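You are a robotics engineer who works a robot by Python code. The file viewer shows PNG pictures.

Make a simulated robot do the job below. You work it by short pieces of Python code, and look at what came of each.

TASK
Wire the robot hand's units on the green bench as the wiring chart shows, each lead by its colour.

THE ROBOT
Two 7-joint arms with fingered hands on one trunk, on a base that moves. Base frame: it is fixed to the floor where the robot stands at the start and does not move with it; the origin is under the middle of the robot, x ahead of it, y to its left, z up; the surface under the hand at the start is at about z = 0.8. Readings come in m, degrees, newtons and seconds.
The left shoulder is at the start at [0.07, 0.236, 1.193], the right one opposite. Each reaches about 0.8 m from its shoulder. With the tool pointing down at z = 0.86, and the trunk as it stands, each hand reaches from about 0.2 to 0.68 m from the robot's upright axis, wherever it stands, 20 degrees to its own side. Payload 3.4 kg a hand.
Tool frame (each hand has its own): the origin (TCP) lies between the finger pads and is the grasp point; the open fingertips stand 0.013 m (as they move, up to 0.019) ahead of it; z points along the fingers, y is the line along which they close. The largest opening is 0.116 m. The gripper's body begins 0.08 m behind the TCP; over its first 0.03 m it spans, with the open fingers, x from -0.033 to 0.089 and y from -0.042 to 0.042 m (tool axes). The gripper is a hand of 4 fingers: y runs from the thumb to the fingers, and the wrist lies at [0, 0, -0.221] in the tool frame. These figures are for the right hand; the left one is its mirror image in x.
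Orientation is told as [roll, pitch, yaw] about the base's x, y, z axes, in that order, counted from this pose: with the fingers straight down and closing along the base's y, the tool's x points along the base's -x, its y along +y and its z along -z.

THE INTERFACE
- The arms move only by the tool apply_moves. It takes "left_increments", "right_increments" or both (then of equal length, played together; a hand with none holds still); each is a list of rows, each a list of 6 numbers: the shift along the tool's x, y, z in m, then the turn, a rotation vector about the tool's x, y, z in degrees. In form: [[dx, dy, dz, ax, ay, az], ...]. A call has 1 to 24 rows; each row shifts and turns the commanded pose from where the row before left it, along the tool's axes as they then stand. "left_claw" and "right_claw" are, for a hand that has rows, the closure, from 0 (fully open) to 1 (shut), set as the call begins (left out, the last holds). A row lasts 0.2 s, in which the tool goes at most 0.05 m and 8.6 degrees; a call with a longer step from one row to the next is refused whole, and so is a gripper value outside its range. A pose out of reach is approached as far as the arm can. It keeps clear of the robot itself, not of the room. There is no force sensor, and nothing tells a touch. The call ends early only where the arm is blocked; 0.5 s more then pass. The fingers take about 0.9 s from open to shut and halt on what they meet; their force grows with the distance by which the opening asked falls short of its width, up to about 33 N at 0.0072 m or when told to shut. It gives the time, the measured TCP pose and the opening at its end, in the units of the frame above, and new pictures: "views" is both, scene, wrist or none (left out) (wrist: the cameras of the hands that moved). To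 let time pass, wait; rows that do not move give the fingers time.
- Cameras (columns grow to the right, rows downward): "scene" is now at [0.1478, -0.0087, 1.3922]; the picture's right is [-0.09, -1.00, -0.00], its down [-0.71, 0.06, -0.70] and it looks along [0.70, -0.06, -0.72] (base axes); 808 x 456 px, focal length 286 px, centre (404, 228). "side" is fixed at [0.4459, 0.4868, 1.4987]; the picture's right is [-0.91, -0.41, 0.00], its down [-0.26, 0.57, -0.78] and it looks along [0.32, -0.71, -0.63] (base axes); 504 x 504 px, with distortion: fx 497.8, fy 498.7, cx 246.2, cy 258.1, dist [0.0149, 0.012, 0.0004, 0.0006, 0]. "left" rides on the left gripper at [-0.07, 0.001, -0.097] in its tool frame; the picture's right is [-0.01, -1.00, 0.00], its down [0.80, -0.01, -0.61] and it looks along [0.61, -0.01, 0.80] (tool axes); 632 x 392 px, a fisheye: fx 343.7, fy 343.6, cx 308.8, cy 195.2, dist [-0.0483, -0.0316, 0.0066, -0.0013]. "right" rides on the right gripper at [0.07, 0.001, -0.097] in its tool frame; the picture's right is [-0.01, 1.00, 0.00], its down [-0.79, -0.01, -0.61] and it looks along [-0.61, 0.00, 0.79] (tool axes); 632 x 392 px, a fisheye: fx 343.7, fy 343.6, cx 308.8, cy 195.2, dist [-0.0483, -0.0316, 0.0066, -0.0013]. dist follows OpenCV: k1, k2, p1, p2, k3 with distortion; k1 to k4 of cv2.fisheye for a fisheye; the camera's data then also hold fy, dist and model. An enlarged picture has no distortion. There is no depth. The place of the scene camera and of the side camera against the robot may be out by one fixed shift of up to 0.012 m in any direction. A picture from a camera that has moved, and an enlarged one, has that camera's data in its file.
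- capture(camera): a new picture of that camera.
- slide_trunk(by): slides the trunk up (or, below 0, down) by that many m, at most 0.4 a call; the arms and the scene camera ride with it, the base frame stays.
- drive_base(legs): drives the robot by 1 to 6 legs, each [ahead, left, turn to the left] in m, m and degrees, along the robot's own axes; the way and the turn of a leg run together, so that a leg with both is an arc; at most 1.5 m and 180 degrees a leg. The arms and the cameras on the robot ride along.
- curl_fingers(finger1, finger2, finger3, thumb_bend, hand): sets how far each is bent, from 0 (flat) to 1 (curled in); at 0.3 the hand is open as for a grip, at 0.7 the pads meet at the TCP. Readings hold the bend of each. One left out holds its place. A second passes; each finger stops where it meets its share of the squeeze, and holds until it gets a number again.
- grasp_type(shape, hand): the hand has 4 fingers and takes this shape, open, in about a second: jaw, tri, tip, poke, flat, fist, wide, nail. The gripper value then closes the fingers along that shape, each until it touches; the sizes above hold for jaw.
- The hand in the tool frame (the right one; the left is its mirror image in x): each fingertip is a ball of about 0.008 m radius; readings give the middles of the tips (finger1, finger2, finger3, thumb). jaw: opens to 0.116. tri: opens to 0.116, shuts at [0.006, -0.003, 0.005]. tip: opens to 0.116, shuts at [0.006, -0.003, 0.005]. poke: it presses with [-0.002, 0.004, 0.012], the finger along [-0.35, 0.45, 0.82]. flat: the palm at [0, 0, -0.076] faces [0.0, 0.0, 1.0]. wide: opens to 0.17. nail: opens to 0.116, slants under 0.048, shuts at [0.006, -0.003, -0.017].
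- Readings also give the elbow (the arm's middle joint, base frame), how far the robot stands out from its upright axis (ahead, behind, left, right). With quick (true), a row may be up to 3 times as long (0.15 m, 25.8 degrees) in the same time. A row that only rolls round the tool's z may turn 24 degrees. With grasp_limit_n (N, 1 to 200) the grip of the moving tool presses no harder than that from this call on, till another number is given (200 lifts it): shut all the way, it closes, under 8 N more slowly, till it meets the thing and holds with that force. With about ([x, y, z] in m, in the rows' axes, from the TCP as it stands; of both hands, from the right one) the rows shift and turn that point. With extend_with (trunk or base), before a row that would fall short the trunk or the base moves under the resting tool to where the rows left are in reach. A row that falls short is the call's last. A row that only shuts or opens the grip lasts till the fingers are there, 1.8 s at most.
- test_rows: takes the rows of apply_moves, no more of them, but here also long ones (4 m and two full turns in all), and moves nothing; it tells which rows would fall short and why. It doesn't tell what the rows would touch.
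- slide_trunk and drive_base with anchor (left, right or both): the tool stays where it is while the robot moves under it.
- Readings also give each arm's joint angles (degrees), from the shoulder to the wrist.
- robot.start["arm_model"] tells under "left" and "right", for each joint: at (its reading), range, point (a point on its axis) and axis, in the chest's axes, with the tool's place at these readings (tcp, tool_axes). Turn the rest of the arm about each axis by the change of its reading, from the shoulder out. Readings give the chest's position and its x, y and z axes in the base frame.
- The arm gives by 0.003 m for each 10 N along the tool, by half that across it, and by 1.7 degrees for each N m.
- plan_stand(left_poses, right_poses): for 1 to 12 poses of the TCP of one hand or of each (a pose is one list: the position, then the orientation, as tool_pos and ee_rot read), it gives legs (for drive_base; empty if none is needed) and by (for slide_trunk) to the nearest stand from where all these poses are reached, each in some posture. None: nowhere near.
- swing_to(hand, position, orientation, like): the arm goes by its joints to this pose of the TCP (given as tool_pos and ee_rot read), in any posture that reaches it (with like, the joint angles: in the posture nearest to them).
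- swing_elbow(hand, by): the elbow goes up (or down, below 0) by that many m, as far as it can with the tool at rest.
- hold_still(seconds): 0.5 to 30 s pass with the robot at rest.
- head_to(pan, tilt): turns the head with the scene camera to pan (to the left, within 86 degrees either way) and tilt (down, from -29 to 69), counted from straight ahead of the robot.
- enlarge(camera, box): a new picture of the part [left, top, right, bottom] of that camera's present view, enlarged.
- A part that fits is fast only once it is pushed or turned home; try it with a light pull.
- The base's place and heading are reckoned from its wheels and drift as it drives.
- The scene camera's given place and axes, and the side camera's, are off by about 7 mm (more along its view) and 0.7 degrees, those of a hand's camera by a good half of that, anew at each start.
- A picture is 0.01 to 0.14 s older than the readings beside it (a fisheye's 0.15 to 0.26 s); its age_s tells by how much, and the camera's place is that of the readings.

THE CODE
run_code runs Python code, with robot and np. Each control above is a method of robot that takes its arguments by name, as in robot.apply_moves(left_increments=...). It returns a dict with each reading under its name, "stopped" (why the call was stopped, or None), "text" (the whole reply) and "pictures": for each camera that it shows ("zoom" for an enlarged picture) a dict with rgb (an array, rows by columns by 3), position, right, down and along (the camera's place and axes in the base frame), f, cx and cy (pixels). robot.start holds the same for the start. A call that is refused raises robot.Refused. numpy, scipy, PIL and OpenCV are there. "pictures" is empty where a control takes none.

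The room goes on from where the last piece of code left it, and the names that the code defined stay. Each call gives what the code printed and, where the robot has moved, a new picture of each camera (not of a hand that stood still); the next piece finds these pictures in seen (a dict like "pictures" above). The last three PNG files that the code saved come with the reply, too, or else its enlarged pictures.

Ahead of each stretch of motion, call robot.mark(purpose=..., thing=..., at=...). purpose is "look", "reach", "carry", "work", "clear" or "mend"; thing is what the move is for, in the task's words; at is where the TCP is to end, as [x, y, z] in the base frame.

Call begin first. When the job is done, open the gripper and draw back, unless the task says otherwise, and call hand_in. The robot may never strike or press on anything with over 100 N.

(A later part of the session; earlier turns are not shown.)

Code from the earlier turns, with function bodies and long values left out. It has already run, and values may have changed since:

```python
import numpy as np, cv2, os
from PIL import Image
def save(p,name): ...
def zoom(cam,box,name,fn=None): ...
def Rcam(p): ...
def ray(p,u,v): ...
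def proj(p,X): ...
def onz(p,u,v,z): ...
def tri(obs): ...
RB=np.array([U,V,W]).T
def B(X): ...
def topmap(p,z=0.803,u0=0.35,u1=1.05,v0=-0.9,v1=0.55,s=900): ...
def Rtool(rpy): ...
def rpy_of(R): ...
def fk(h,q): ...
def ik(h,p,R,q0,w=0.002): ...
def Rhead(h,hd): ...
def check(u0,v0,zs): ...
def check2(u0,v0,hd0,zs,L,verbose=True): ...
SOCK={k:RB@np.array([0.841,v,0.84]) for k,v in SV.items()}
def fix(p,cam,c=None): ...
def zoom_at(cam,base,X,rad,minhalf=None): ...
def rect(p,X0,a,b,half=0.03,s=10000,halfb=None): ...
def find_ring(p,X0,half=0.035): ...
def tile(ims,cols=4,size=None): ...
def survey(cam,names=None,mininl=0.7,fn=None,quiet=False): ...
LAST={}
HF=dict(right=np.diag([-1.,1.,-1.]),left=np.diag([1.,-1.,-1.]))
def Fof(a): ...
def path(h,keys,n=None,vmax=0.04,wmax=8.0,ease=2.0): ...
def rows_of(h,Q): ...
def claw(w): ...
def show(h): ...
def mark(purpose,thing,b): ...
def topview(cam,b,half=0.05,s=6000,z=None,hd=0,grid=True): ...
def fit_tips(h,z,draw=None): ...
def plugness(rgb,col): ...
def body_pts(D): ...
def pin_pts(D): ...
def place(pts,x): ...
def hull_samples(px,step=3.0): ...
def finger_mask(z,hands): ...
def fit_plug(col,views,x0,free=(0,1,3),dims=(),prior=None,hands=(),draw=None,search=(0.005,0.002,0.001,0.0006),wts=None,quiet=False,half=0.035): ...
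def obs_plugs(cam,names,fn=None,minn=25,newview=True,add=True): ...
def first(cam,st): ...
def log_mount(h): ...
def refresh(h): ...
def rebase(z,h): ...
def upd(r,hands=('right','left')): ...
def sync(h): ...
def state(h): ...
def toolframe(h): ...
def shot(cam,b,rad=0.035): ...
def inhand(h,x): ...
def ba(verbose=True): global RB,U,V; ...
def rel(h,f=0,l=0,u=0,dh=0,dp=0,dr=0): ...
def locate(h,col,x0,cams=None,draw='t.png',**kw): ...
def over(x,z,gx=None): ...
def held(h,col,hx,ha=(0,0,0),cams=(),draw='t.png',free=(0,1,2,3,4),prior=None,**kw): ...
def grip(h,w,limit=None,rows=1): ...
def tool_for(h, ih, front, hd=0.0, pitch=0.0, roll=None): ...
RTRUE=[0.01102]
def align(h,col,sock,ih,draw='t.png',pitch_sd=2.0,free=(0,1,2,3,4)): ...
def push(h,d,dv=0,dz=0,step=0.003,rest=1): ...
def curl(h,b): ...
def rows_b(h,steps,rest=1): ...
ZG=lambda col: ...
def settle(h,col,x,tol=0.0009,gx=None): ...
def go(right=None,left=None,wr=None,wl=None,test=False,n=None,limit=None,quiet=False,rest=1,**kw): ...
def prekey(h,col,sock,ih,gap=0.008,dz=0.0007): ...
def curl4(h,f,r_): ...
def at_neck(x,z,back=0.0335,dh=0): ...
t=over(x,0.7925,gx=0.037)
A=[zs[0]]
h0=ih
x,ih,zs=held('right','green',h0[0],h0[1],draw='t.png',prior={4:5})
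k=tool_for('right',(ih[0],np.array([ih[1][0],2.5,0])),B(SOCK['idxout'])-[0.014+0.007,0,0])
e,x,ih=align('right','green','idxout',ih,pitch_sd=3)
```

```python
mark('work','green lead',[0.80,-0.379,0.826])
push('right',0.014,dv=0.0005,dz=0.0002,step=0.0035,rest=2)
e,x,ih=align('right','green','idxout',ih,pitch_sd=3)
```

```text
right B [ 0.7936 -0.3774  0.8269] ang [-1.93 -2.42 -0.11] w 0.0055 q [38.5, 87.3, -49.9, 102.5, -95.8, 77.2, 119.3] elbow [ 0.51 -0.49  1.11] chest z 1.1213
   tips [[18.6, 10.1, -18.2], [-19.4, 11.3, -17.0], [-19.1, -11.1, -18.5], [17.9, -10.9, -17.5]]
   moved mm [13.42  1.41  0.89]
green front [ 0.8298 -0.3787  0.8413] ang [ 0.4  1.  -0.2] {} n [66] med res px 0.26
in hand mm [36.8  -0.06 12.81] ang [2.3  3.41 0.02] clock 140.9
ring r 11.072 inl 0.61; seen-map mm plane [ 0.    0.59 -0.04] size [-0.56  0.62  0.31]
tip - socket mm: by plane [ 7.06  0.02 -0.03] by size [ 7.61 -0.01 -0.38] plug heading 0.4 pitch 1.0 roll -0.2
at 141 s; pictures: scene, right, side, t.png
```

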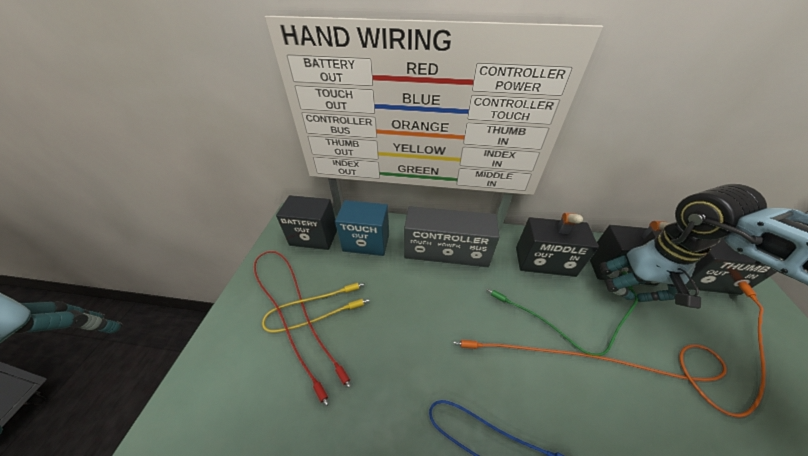

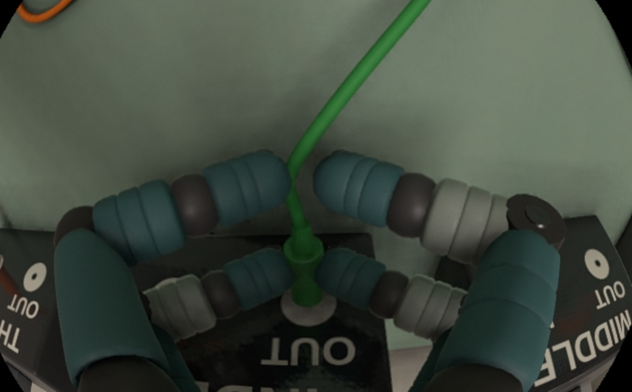

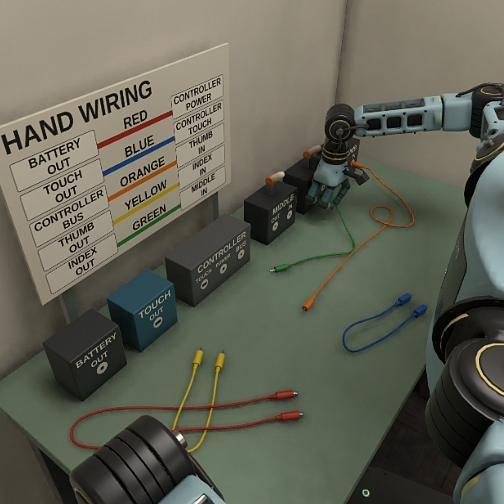

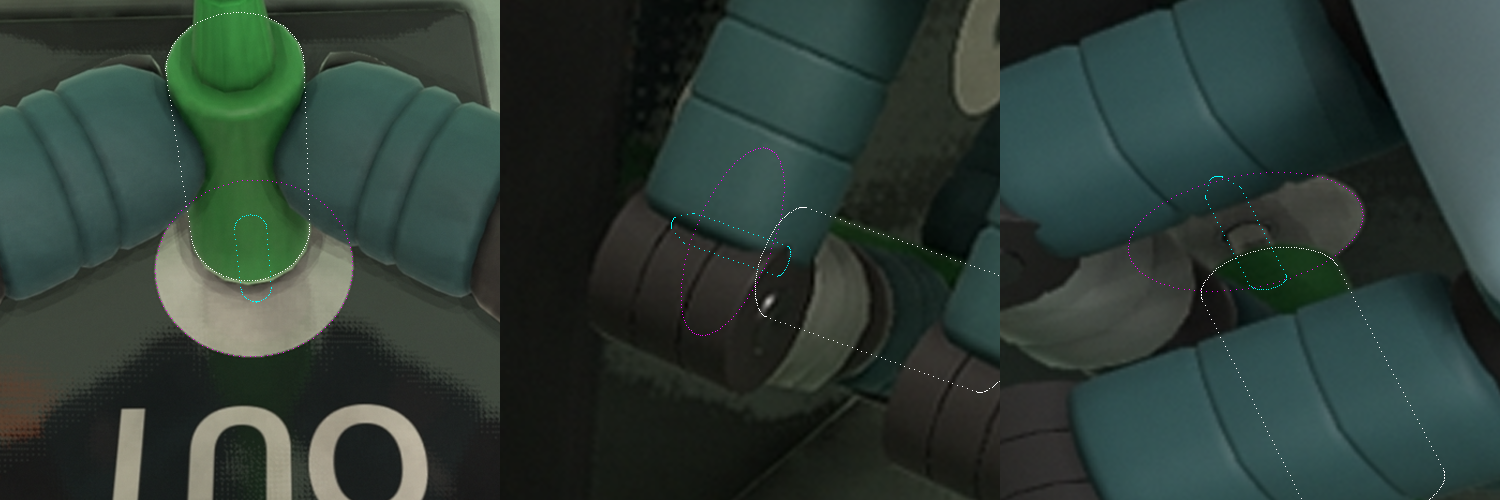

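```python
import inspect
show('right'); print(ih, x)
e,x,ih=align('right','green','idxout',ih)
Image.fromarray(np.asarray(robot.capture(camera='right')['pictures']['right']['rgb']).astype(np.uint8)).save('a.png')
Image.fromarray(np.asarray(robot.capture(camera='side')['pictures']['side']['rgb']).astype(np.uint8)).resize((1008,1008)).save('b.png')
print(LAST['text'])
```

```text
right B [ 0.7936 -0.3774  0.8269] ang [-1.93 -2.42 -0.11] w 0.0055 q [38.5, 87.3, -49.9, 102.5, -95.8, 77.2, 119.3] elbow [ 0.51 -0.49  1.11] chest z 1.1213
   tips [[18.6, 10.1, -18.2], [-19.4, 11.3, -17.0], [-19.1, -11.1, -18.5], [17.9, -10.9, -17.5]]
(array([ 0.0368, -0.0001,  0.0128]), array([2.305 , 3.4138, 0.0173])) [ 0.8298 -0.3787  0.8413  0.3693  1.0053 -0.1942]
green front [ 0.8297 -0.3787  0.8413] ang [ 0.4  1.2 -0.2] {} n [66] med res px 0.25
in hand mm [36.69 -0.04 12.86] ang [2.33 3.6  0.02] clock 140.9
ring r 11.072 inl 0.61; seen-map mm plane [-0.    0.59 -0.05] size [-0.55  0.62  0.29]
tip - socket mm: by plane [ 6.95  0.05 -0.03] by size [ 7.5   0.02 -0.37] plug heading 0.4 pitch 1.2 roll -0.2
clock: 140.9
left_tool_pos: [0.5913, 0.3568, 0.9301]
left_ee_rot: [0.0, 0.0, 64.2]
left_grip_width: 0.1157
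left_shape: jaw
left_bend: [0.3, 0.3, 0.3, 0.3]
left_fingertips: [[-0.019, 0.0657, 0.0051], [0.0191, 0.0661, 0.0051], [0.0188, -0.0665, 0.0053], [-0.0194, -0.0665, 0.0053]]
left_joint angles: [92.5, 108.3, -86.2, 126.9, -87.0, 95.4, -7.0]
left_elbow: [0.2957, 0.4266, 1.1228]
right_tool_pos: [0.6943, -0.5398, 0.827]
right_ee_rot: [-0.1, -2.4, -14.4]
right_grip_width: 0.0055
right_shape: nail
right_bend: [0.74, 0.73, 0.73, 0.48]
right_fingertips: [[0.0186, 0.0101, -0.0182], [-0.0194, 0.0113, -0.017], [-0.0191, -0.0111, -0.0185], [0.0179, -0.0109, -0.0175]]
right_joint angles: [38.5, 87.3, -49.9, 102.5, -95.8, 77.2, 119.3]
right_elbow: [0.391, -0.586, 1.1055]
right joints allow a turn about the tool's z of: [50.0, -290.0]
trunk travel left (down, up): [-0.63, 0.31]
robot x, y, heading: [0.2788, -0.0734, -0.1]
stands out: [0.453, 0.263, 0.564, 0.565]
chest position: [0.2857, -0.077, 1.1213]
chest axes: [[1.0, -0.0023, -0.0007], [0.0023, 1.0, -0.0001], [0.0007, 0.0001, 1.0]]
head pan, tilt: [-5.0, 45.6]
at 141 s; pictures: t.png, a.png, b.png
```

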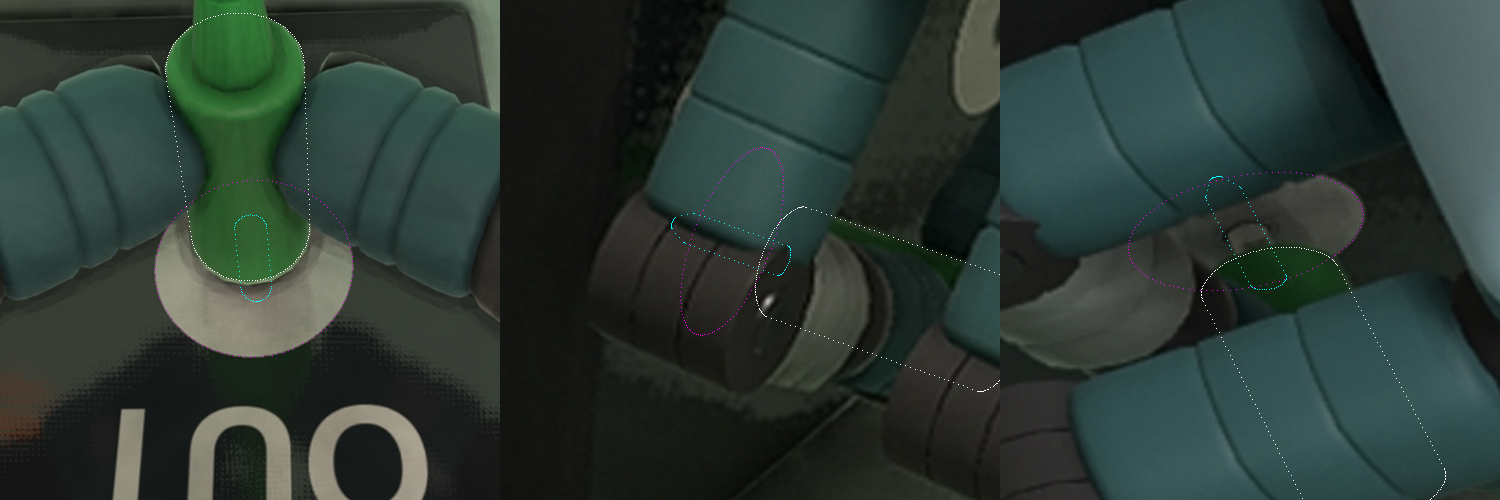

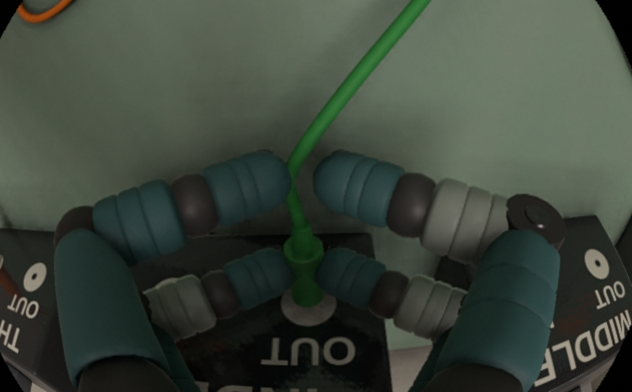

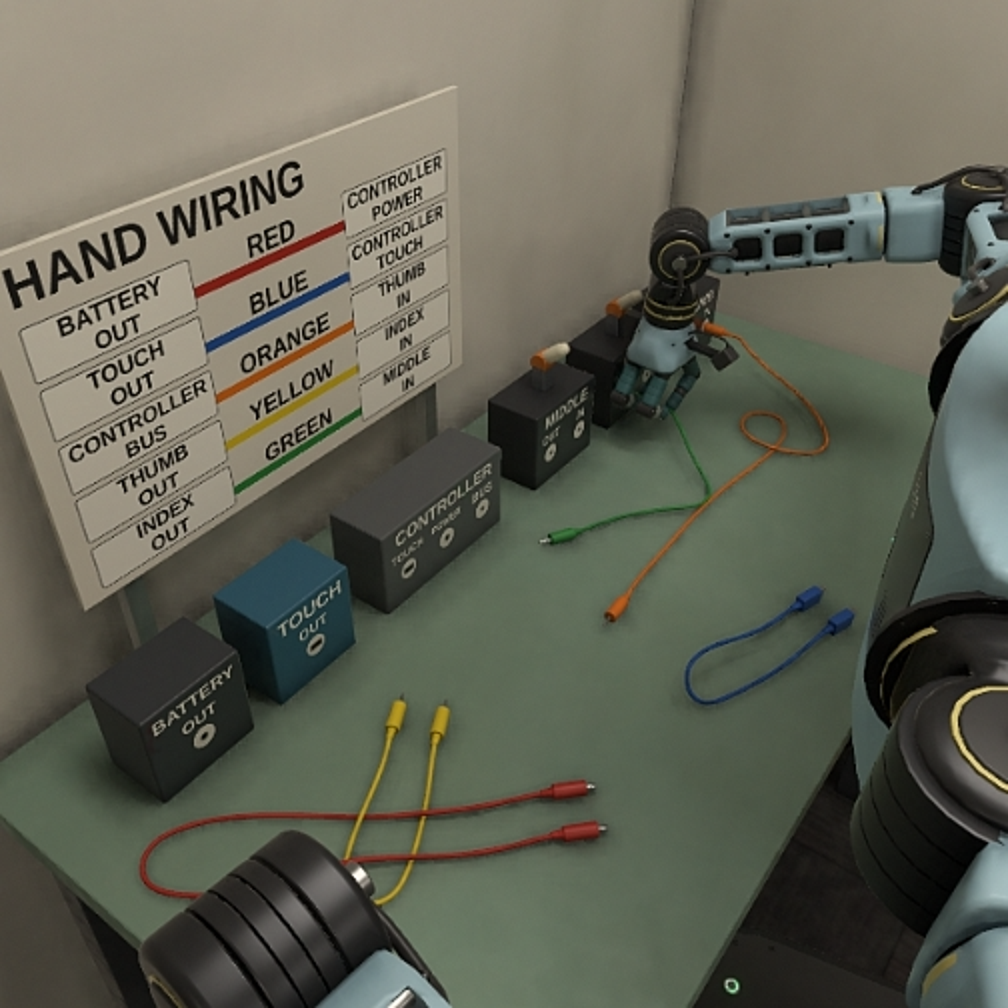

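```python
p,a,F=state('right'); b=B(p)
tgt=[b[0]-0.0155,b[1]+0.0001,0.8210]
mark('work','green plug in INDEX OUT',tgt)
R=F@HF['right']
steps=[[0,0,0],[0,0,0],[-4,0,-1.4],[-7.5,0,-3],[-4,0.1,-1.5],[0,0,0]]
rows=[[float(t) for t in R.T@RB@(np.array(s)/1000)]+[0,0,0] for s in steps]
r=upd(robot.apply_moves(right_increments=rows,right_claw=claw(0.019))); show('right')
xx,ihh,zs=held('right','green',np.array([0.052,0,0.018]),(2.3,-1,0),cams=(),prior={4:3.0})
```

```text
right B [ 0.7795 -0.3785  0.8215] ang [-1.97 -2.5  -0.09] w 0.0196 q [36.8, 90.8, -51.2, 106.0, -94.8, 73.8, 120.5] elbow [ 0.49 -0.49  1.12] chest z 1.1223
   tips [[18.9, 17.2, -17.4], [-18.9, 16.9, -16.8], [-18.3, -17.8, -18.5], [18.8, -18.4, -16.6]]
green front [ 0.8277 -0.3792  0.8402] ang [ 0.4 -1.5 -0.2] {} n [135] med res px 0.23
in hand mm [48.98  0.98 16.62] ang [2.38 1.04 0.  ] clock 142.6
at 143 s; pictures: scene, right, side, t.png
```

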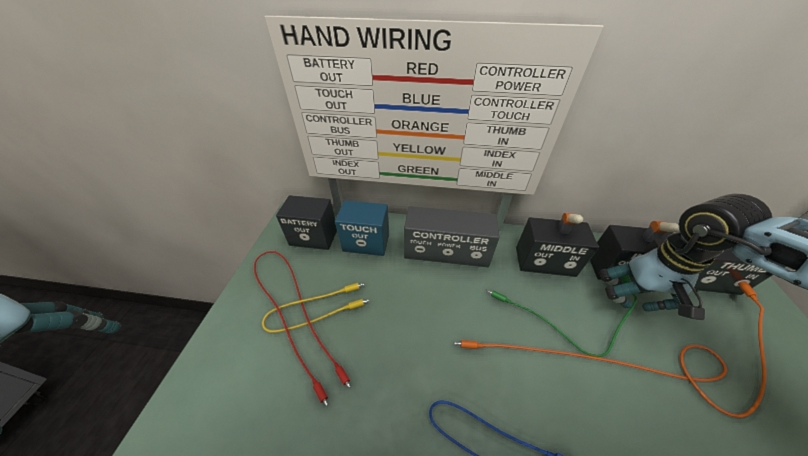

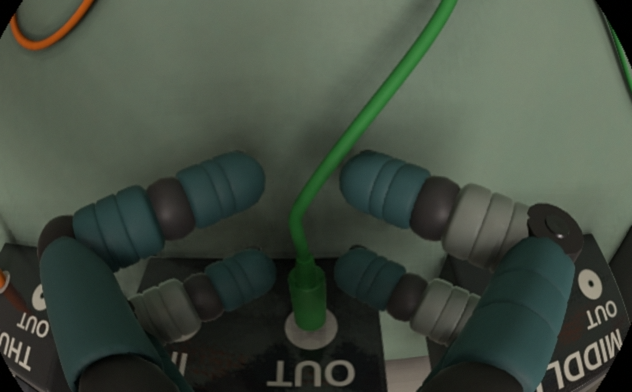

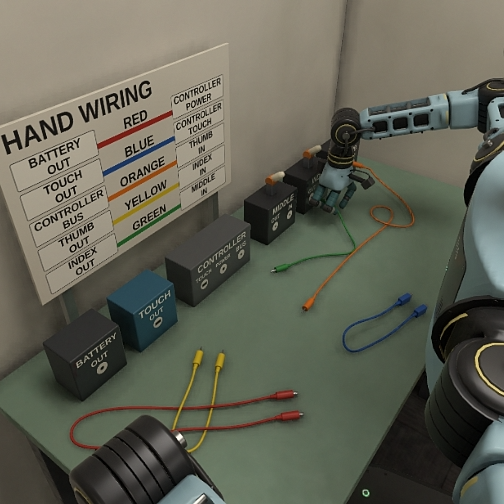

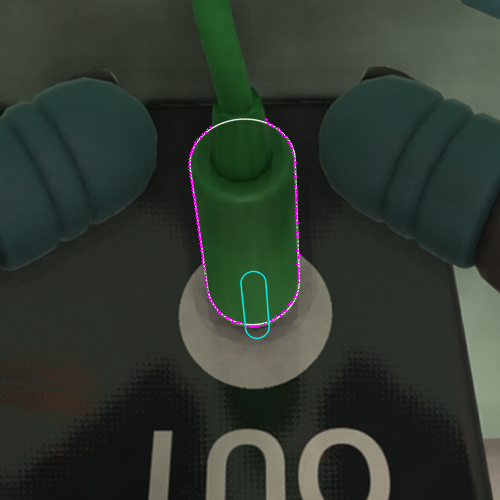

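```python
p,a,F=state('right'); R=F@HF['right']
steps=[[-1.8,0.9,-0.4],[0,0,0],[0,0,0]]
rows=[[float(t) for t in R.T@RB@(np.array(s)/1000)]+[0,0,0] for s in steps]
r=upd(robot.apply_moves(right_increments=rows,right_claw=claw(0.003))); show('right')
xx,ihh,zs=held('right','green',np.array([0.052,0,0.0175]),(2.3,1,0),cams=(),prior={4:3.0})
```

```text
right B [ 0.777  -0.378   0.8206] ang [-1.98 -2.42 -0.1 ] w 0.0044 q [36.6, 91.1, -51.3, 106.3, -94.7, 73.6, 120.6] elbow [ 0.49 -0.49  1.12] chest z 1.1223
   tips [[19.4, 7.2, -18.6], [-19.5, 7.6, -19.1], [-18.6, -8.9, -19.4], [19.3, -7.2, -20.0]]
green front [ 0.8294 -0.3789  0.8411] ang [ 0.7  0.2 -0.2] {} n [60] med res px 0.21
in hand mm [53.24  0.8  18.2 ] ang [2.65 2.57 0.01] clock 143.8
at 144 s; pictures: scene, right, side, t.png
```

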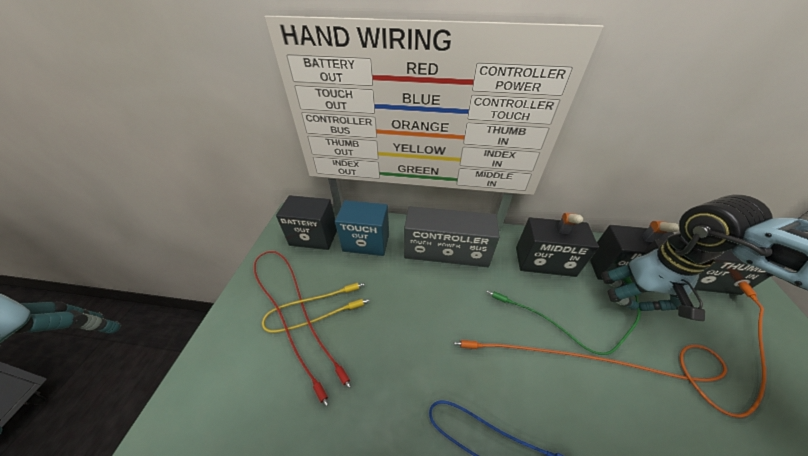

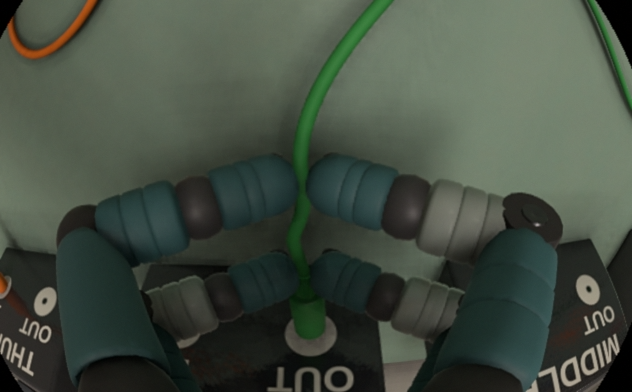

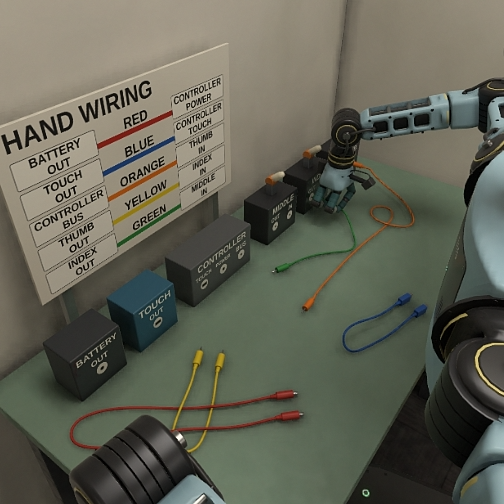

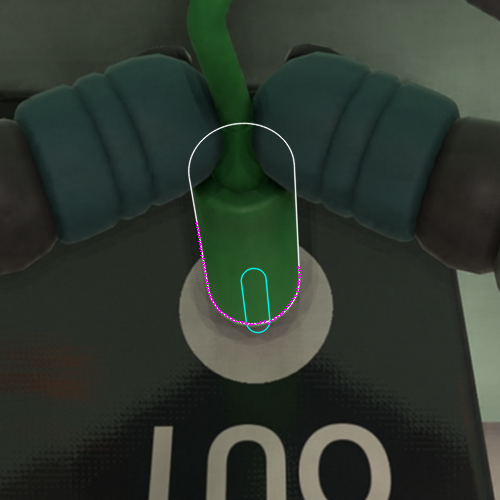

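```python
b=B(state('right')[0]); mark('work','green plug in INDEX OUT',b+[0.0075,0,0])
r=rows_b('right',[[1.5,0,0]]*7+[[1.0,0,0]],rest=1)
xx,ihh,zs=held('right','green',np.array([0.0525,0.0005,0.018]),(2.5,2,0),cams=(),prior={4:3.0}); print('depth',(xx[0]+0.014-0.8368)*1000)
```

```text
right B [ 0.7843 -0.3764  0.8205] ang [-1.96 -2.59 -0.19] w 0.0019 q [37.1, 89.0, -50.7, 104.4, -95.6, 74.9, 120.2] elbow [ 0.5  -0.49  1.11] chest z 1.1216
   tips [[18.9, 10.7, -16.9], [-18.3, 9.5, -16.9], [-19.1, -10.8, -16.9], [18.6, -9.0, -17.0]]
   moved mm [ 7.36  1.53 -0.14] asked [11.5  0.   0. ]
green front [ 0.8329 -0.3779  0.8402] ang [ 0.1  1.4 -0.3] {} n [75] med res px 0.22
in hand mm [49.45  0.11 17.49] ang [ 2.06  4.01 -0.02] clock 145.8
depth 10.119314831116167
at 146 s; pictures: scene, right, side, t.png
```

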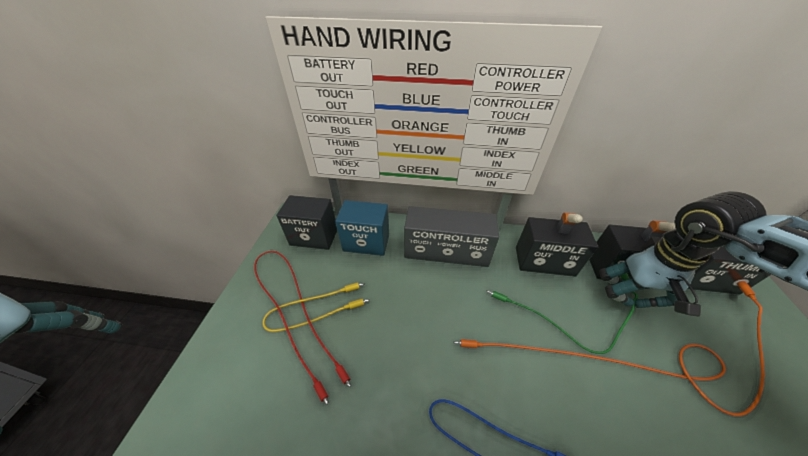

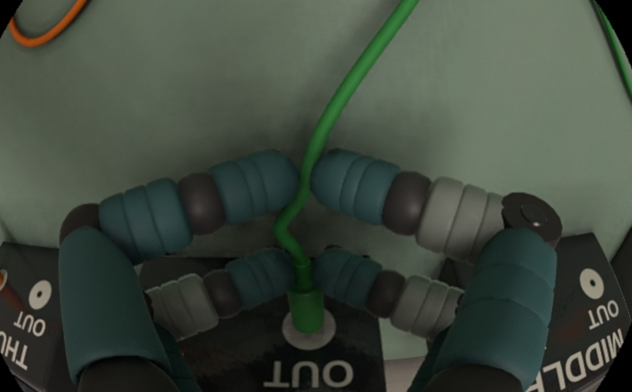

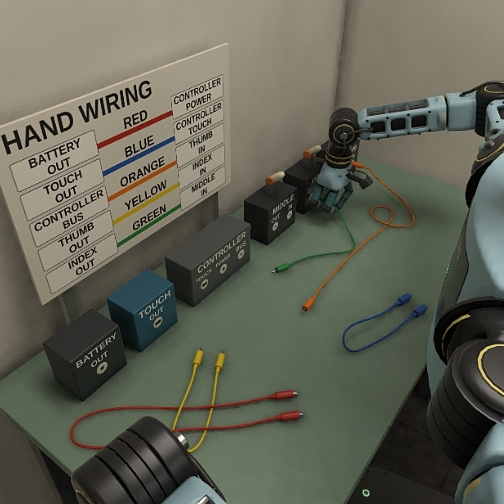

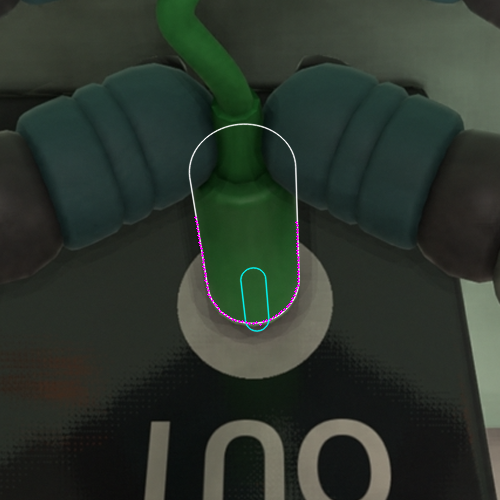

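```python
r=rows_b('right',[[0.5,-0.5,1.0],[1.0,-0.5,0.8],[1.5,-0.2,0.2],[1.5,0,0]],rest=2)
xx,ihh,zs=held('right','green',np.array([0.050,0.0003,0.0175]),(2.2,2,0),cams=(),prior={4:3.0}); print('depth',(xx[0]+0.014-0.8368)*1000)
```

```text
right B [ 0.7883 -0.3784  0.8221] ang [-2.   -2.55 -0.19] w 0.0022 q [37.5, 88.1, -50.2, 103.2, -95.8, 76.0, 119.6] elbow [ 0.5  -0.49  1.11] chest z 1.1216
   tips [[19.4, 9.3, -17.2], [-18.3, 9.5, -16.9], [-19.1, -10.8, -16.9], [18.6, -9.0, -17.0]]
   moved mm [ 3.93 -1.97  1.57] asked [ 4.5 -1.2  2. ]
green front [ 0.8369 -0.3796  0.8403] ang [ 0.9  2.4 -0.3] {} n [68] med res px 0.26
in hand mm [49.45  0.49 16.04] ang [2.91 4.89 0.03] clock 147.1
depth 14.13973164976734
at 147 s; pictures: scene, right, side, t.png
```

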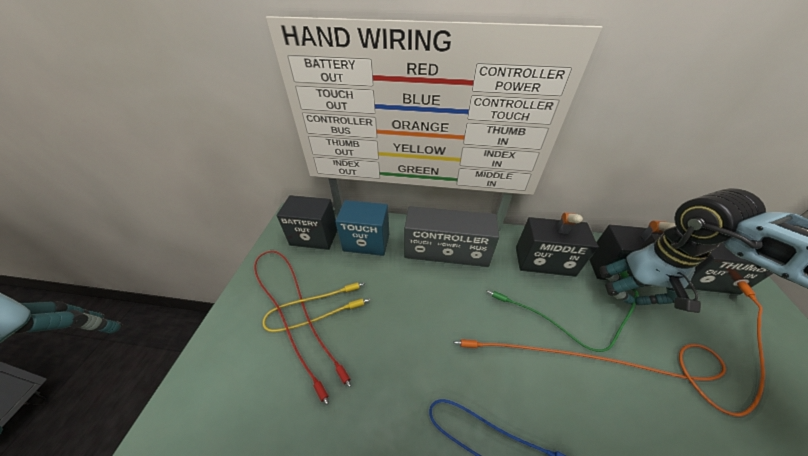

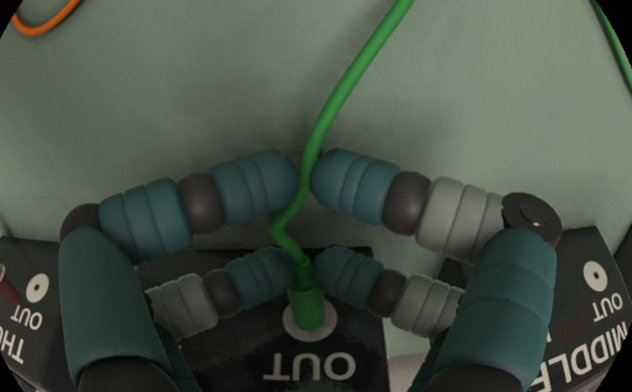

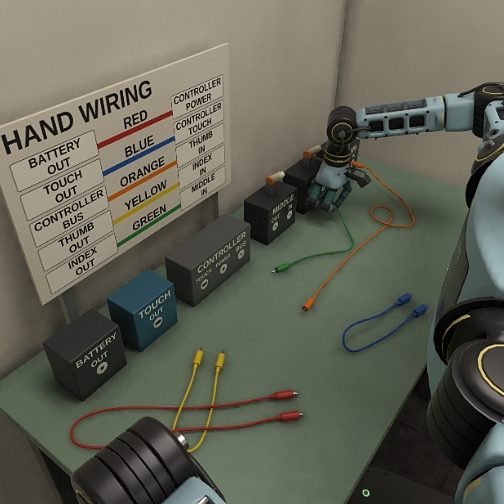

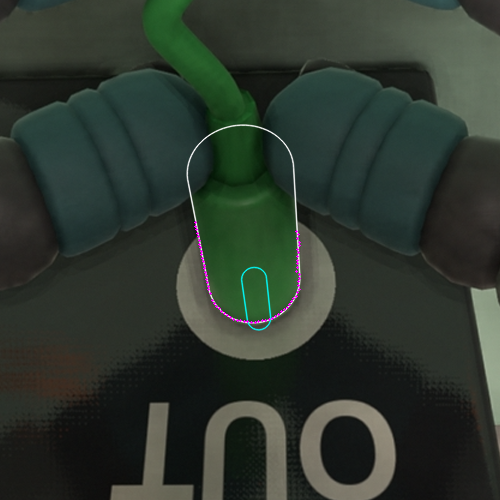

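```python
def depth(h,col,sock,hx,ha=(0,0,0),draw='t.png'):
    S=SOCK[sock]; z=shot(h,B(S),0.02); r=find_ring(z,S,0.022)
    x,ih2,zs=held(h,col,np.array(hx),ha,draw=draw,prior={4:3.0})
    # plug front must be on the socket axis: slide along the sight ray to the ring's height
    c=z['position']; Xs=c+(r['X']-c)*RTRUE[0]/r['r']; out=[]
    P=RB@x[:3]
    for X in (r['X'],Xs):
        t=(X[2]-c[2])/(P[2]-c[2]); Q=c+(P-c)*t; out.append((B(Q-X)*1000).round(2))
    print('ring r %.2f inl %.2f; front - face (mm):'%(r['r']*1000,r['inl']),out,'raw',(B(P-r['X'])*1000).round(2)); return x,ih2
xx,ihh=depth('right','green','idxout',[0.0495,0.0005,0.016],(2.9,4,0))
```

```text
green front [ 0.8371 -0.3795  0.8403] ang [ 1.3  1.1 -0.3] {} n [69] med res px 0.24
in hand mm [49.63  0.52 16.02] ang [3.31 3.64 0.02] clock 147.1
ring r 11.06 inl 0.76; front - face (mm): [array([-0.17, -0.17,  0.  ]), array([-0.17, -0.16,  0.  ])] raw [ 0.38 -0.19 -0.31]
at 147 s; pictures: t.png
```

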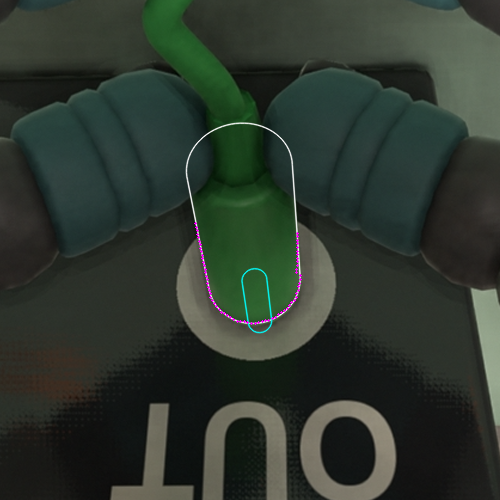

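```python
b=B(state('right')[0]); mark('work','green plug in INDEX OUT (light pull)',b+[-0.006,0,0])
r=rows_b('right',[[-2.5,0.3,0],[-3,0.3,0],[-3,0,0],[-2,0,0]],rest=2)
xx,ihh=depth('right','green','idxout',[0.056,0.0005,0.0165],(2.9,2,0),draw='a.png')
xg=locate('right','green',[0.785,-0.125,45],cams=['side','scene'],free=(0,1,3),draw='t.png')
```

```text
right B [ 0.7837 -0.3783  0.8212] ang [-2.05 -2.37 -0.12] w 0.0015 q [36.9, 89.8, -50.5, 105.0, -95.1, 74.8, 120.2] elbow [ 0.5  -0.49  1.11] chest z 1.1211
   tips [[19.4, 9.3, -17.2], [-18.3, 9.5, -16.9], [-19.5, -9.9, -17.6], [18.6, -9.0, -17.0]]
   moved mm [-4.53  0.15 -0.87] asked [-10.5   0.6   0. ]
green front [ 0.836  -0.38    0.8398] ang [-0.6  2.7 -0.2] {} n [76] med res px 0.21
in hand mm [53.    0.09 16.47] ang [ 1.43  5.11 -0.06] clock 148.4
ring r 11.18 inl 0.77; front - face (mm): [array([-0.59,  0.07,  0.  ]), array([-0.58,  0.06,  0.  ])] raw [-0.77  0.07  0.1 ]
green front [ 0.7686 -0.1229  0.8079] ang [69.2  0.   0. ] {} n [48, 52] med res px 0.48
at 148 s; pictures: scene, right, side, a.png, t.png
```

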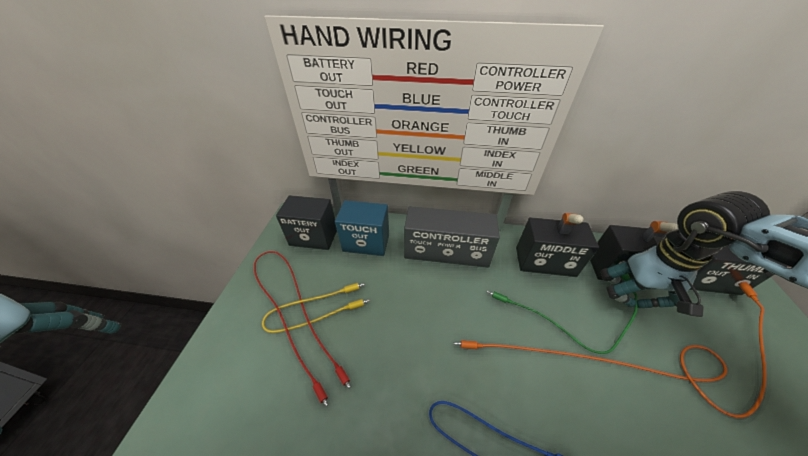

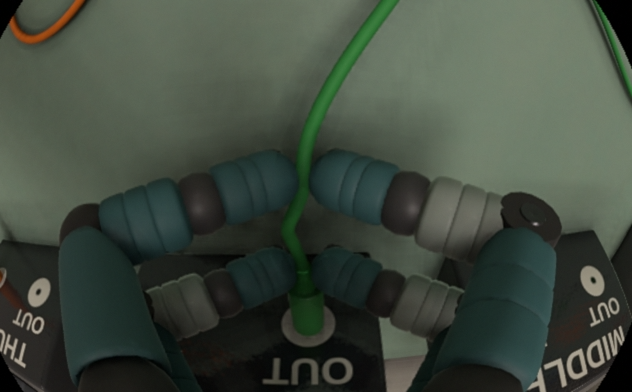

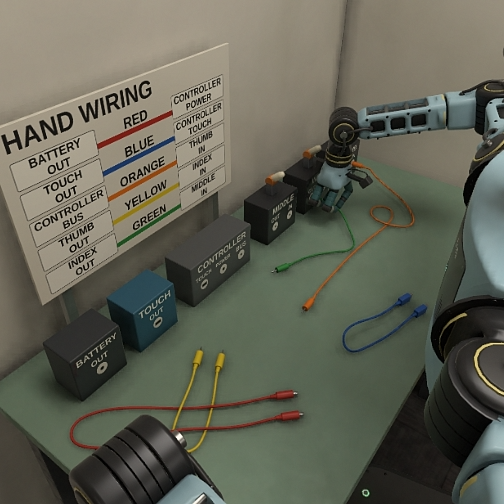

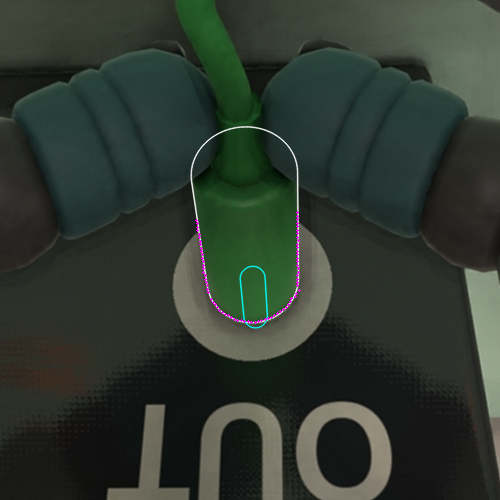

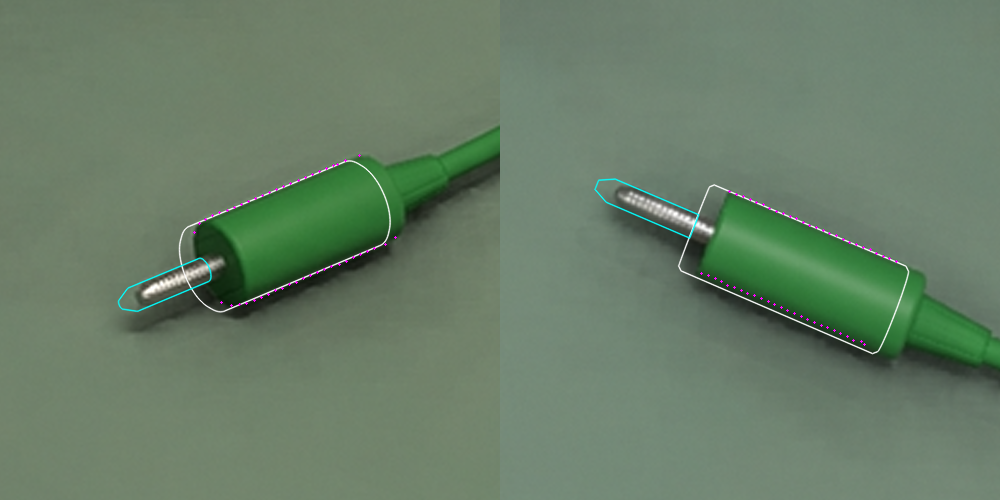

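```python
xg=locate('right','green',[0.7675,-0.1258,69],cams=['side','scene'],free=(0,1,3),draw='t.png')
k=over(xg,0.812,gx=0.037); print(k)
p,a,F=state('right'); b=B(p)
keys=[[b[0]-0.012,b[1],b[2]+0.03,0,0,0],[0.745,-0.30,0.872,25,0,0],[k[0]-0.002,k[1]-0.01,0.845,k[3]-3,0,0],list(k)+[0,0]]
go(right=keys,test=True)
```

```text
green front [ 0.7677 -0.1253  0.8079] ang [69.3  0.   0. ] {} n [64, 78] med res px 0.29
[np.float64(0.7546119032407488), np.float64(-0.15994307555353776), 0.812, np.float64(69.30765857824369)]
12 rows: every row is in reach
right fingertips at the last pose, as now bent (base frame): [[0.683, -0.329, 0.83], [0.703, -0.297, 0.83], [0.72, -0.308, 0.83], [0.698, -0.339, 0.83]]
at 148 s; pictures: scene, side, t.png
```

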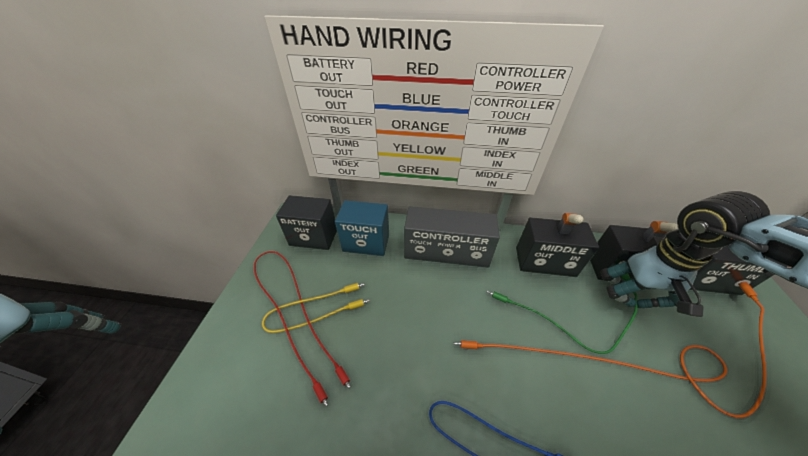

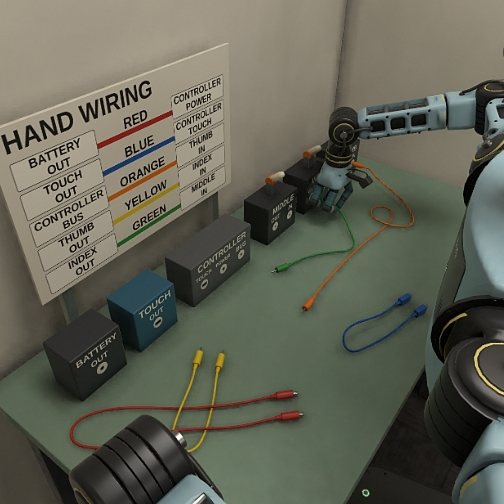

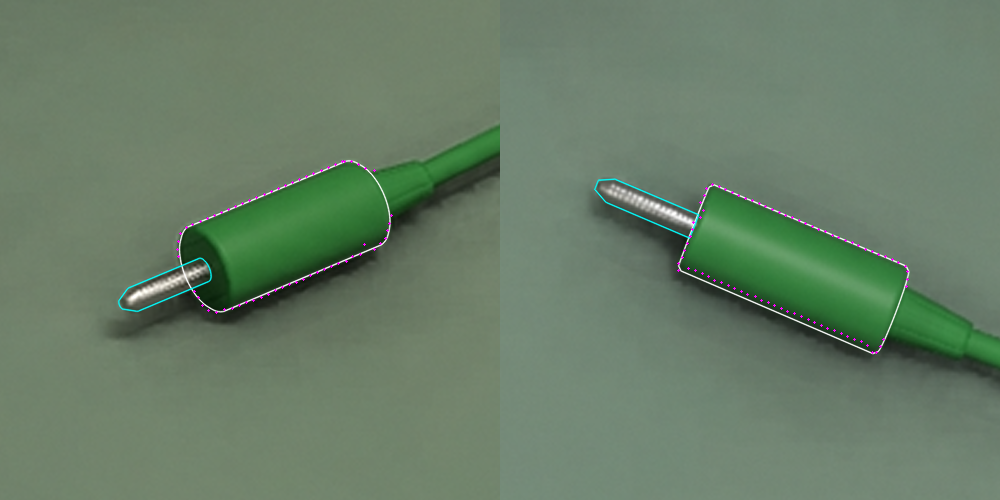

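```python
p,a,F=state('right'); b=B(p)
mark('clear','green plug in INDEX OUT',[b[0]-0.010,b[1],b[2]+0.024])
R=F@HF['right']; steps=[[0,0,0],[-1,0,0],[-3,0,6],[-4,0,12],[-2,0,6],[0,0,0]]
rows=[[float(t) for t in R.T@RB@(np.array(s)/1000)]+[0,0,0] for s in steps]
r=upd(robot.apply_moves(right_increments=rows,right_claw=claw(0.022))); show('right')
p,a,F=state('right'); hx=(SOCK['idxout']-p)@F
xx,ihh=depth('right','green','idxout',hx,(2,0.5,0))
```

```text
right B [ 0.7728 -0.3781  0.8466] ang [-2.01 -2.48 -0.1 ] w 0.0213 q [37.9, 93.8, -49.3, 108.7, -92.2, 76.1, 120.7] elbow [ 0.49 -0.5   1.13] chest z 1.1224
   tips [[19.7, 18.5, -17.0], [-18.6, 18.9, -17.0], [-18.8, -19.3, -17.7], [19.5, -19.0, -17.0]]
green front [ 0.8345 -0.379   0.8435] ang [-0.1  0.7 -0.2] {} n [141] med res px 0.21
in hand mm [61.47  1.22 -5.76] ang [ 1.91  3.23 -0.  ] clock 150.6
ring r 11.11 inl 0.78; front - face (mm): [array([-0.33,  0.07,  0.  ]), array([-0.33,  0.07,  0.  ])] raw [-2.24  0.15  1.26]
at 151 s; pictures: scene, right, side, t.png
```

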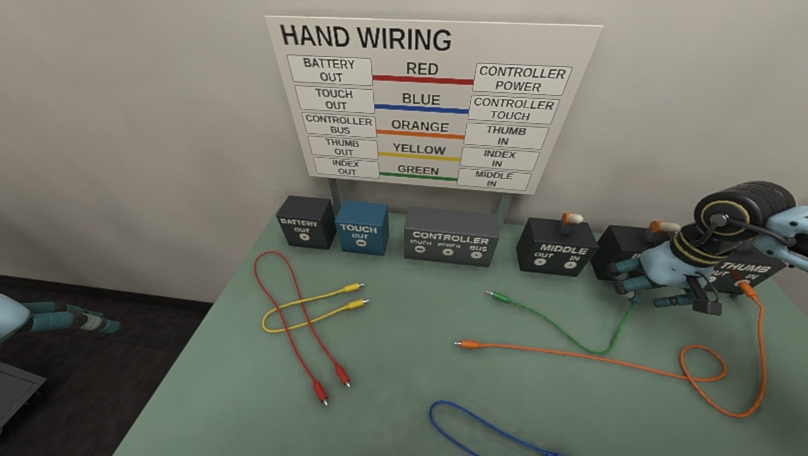

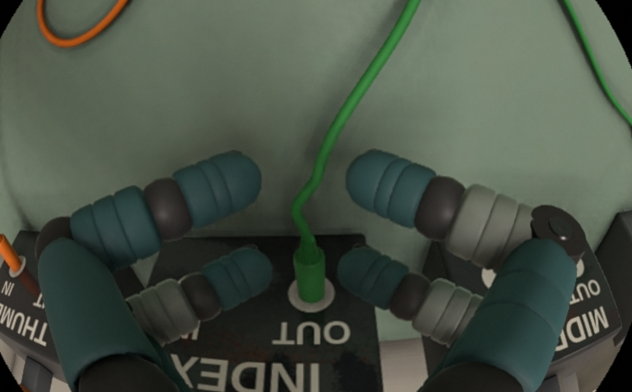

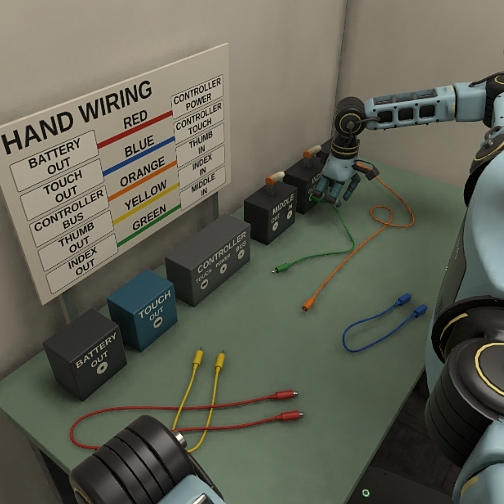

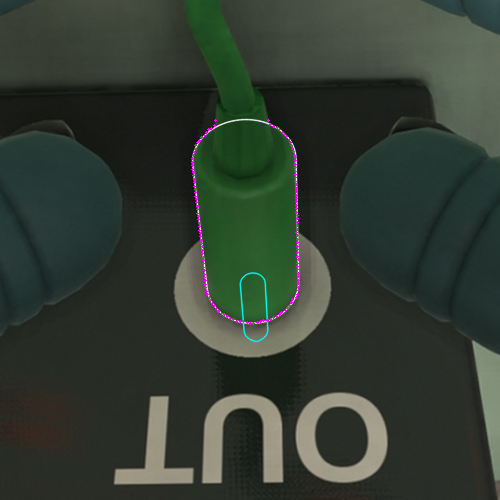

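```python
k=over(xg,0.810,gx=0.037)
mark('reach','green lead, second plug',[k[0],k[1],0.791])
keys=[[0.752,-0.31,0.858,20,0,0],[k[0]-0.003,k[1]-0.018,0.838,k[3]-5,0,0],list(k)+[0,0]]
go(right=keys,rest=2)
xg,ih=settle('right','green',xg)
```

```text
right B [ 0.7532 -0.16    0.8092] ang [69.48  0.11  0.11] w 0.0214 q [49.5, 59.0, -60.5, 115.0, -110.5, 92.4, 83.1] elbow [ 0.59 -0.42  1.03] chest z 1.1219
   tips [[19.7, 18.5, -17.0], [-18.6, 18.9, -17.0], [-18.8, -19.3, -17.7], [19.5, -19.0, -17.0]]
green front [ 0.7677 -0.1255  0.8073] ang [69.3  0.   0. ] {} n [139] med res px 0.51
in hand [37.36 -1.49 -1.89] [-0.21 -0.11 -0.11]
at 154 s; pictures: scene, right, side, t.png
```

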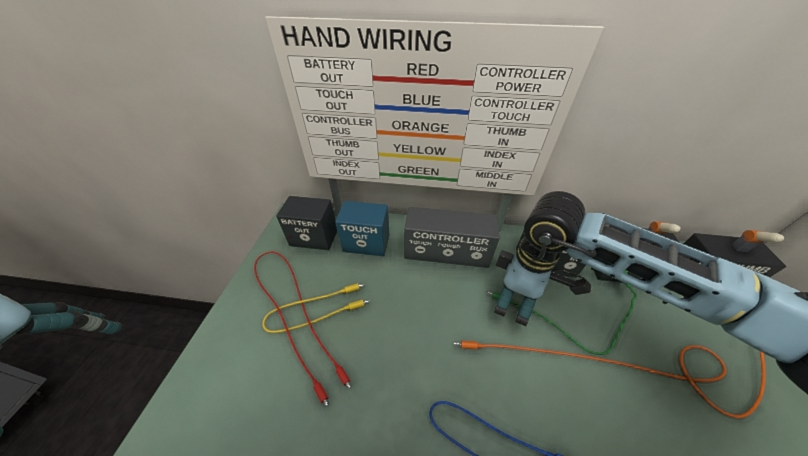

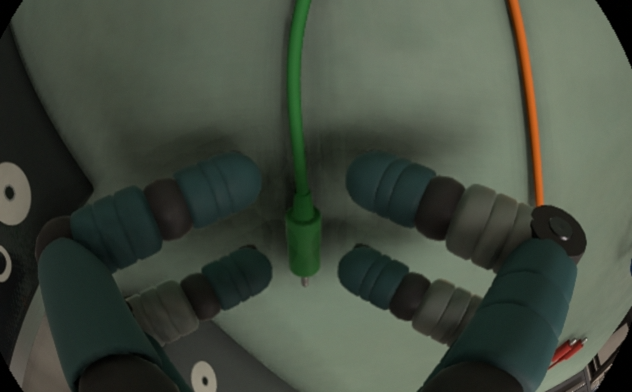

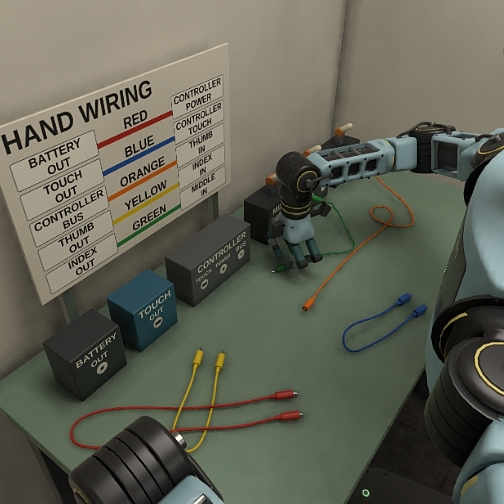

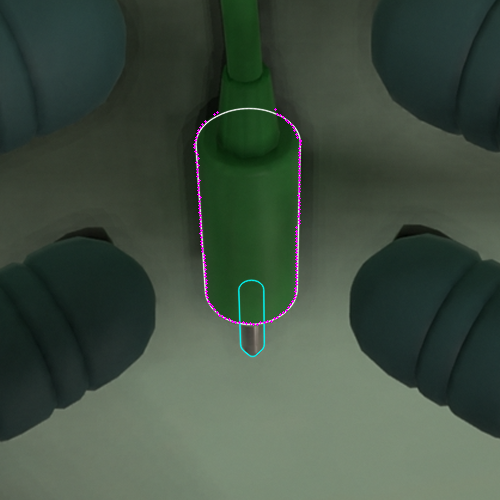

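```python
k=over(xg,0.7912,gx=0.037)
go(right=[list(k)+[0,0]],vmax=0.008,ease=1,rest=1)
grip('right',0.0055,limit=200,rows=4)
x,ih,zs=held('right','green',np.array([0.037,0,0.0155]),(0,0,0))
```

```text
right B [ 0.7543 -0.1599  0.7926] ang [69.53  0.11  0.06] w 0.0214 q [48.1, 58.5, -61.5, 113.6, -112.2, 90.4, 82.4] elbow [ 0.59 -0.41  1.03] chest z 1.1219
   tips [[19.7, 18.5, -17.0], [-18.6, 18.9, -17.0], [-18.8, -19.3, -17.7], [19.5, -19.0, -17.0]]
right B [ 0.7552 -0.16    0.7928] ang [69.43 -0.01 -0.  ] w 0.0051 q [48.1, 58.6, -61.4, 113.6, -112.2, 90.4, 82.4] elbow [ 0.59 -0.41  1.03] chest z 1.122
   tips [[18.9, 9.4, -18.2], [-18.5, 11.3, -16.0], [-18.8, -11.9, -17.0], [18.4, -11.0, -17.7]]
green front [ 0.7701 -0.123   0.8055] ang [69.2 -4.2 -0. ] {} n [62] med res px 0.23
in hand mm [39.86 -0.99 12.7 ] ang [-0.2  -4.21 -0.  ] clock 157.3
at 157 s; pictures: scene, right, side, t.png
```

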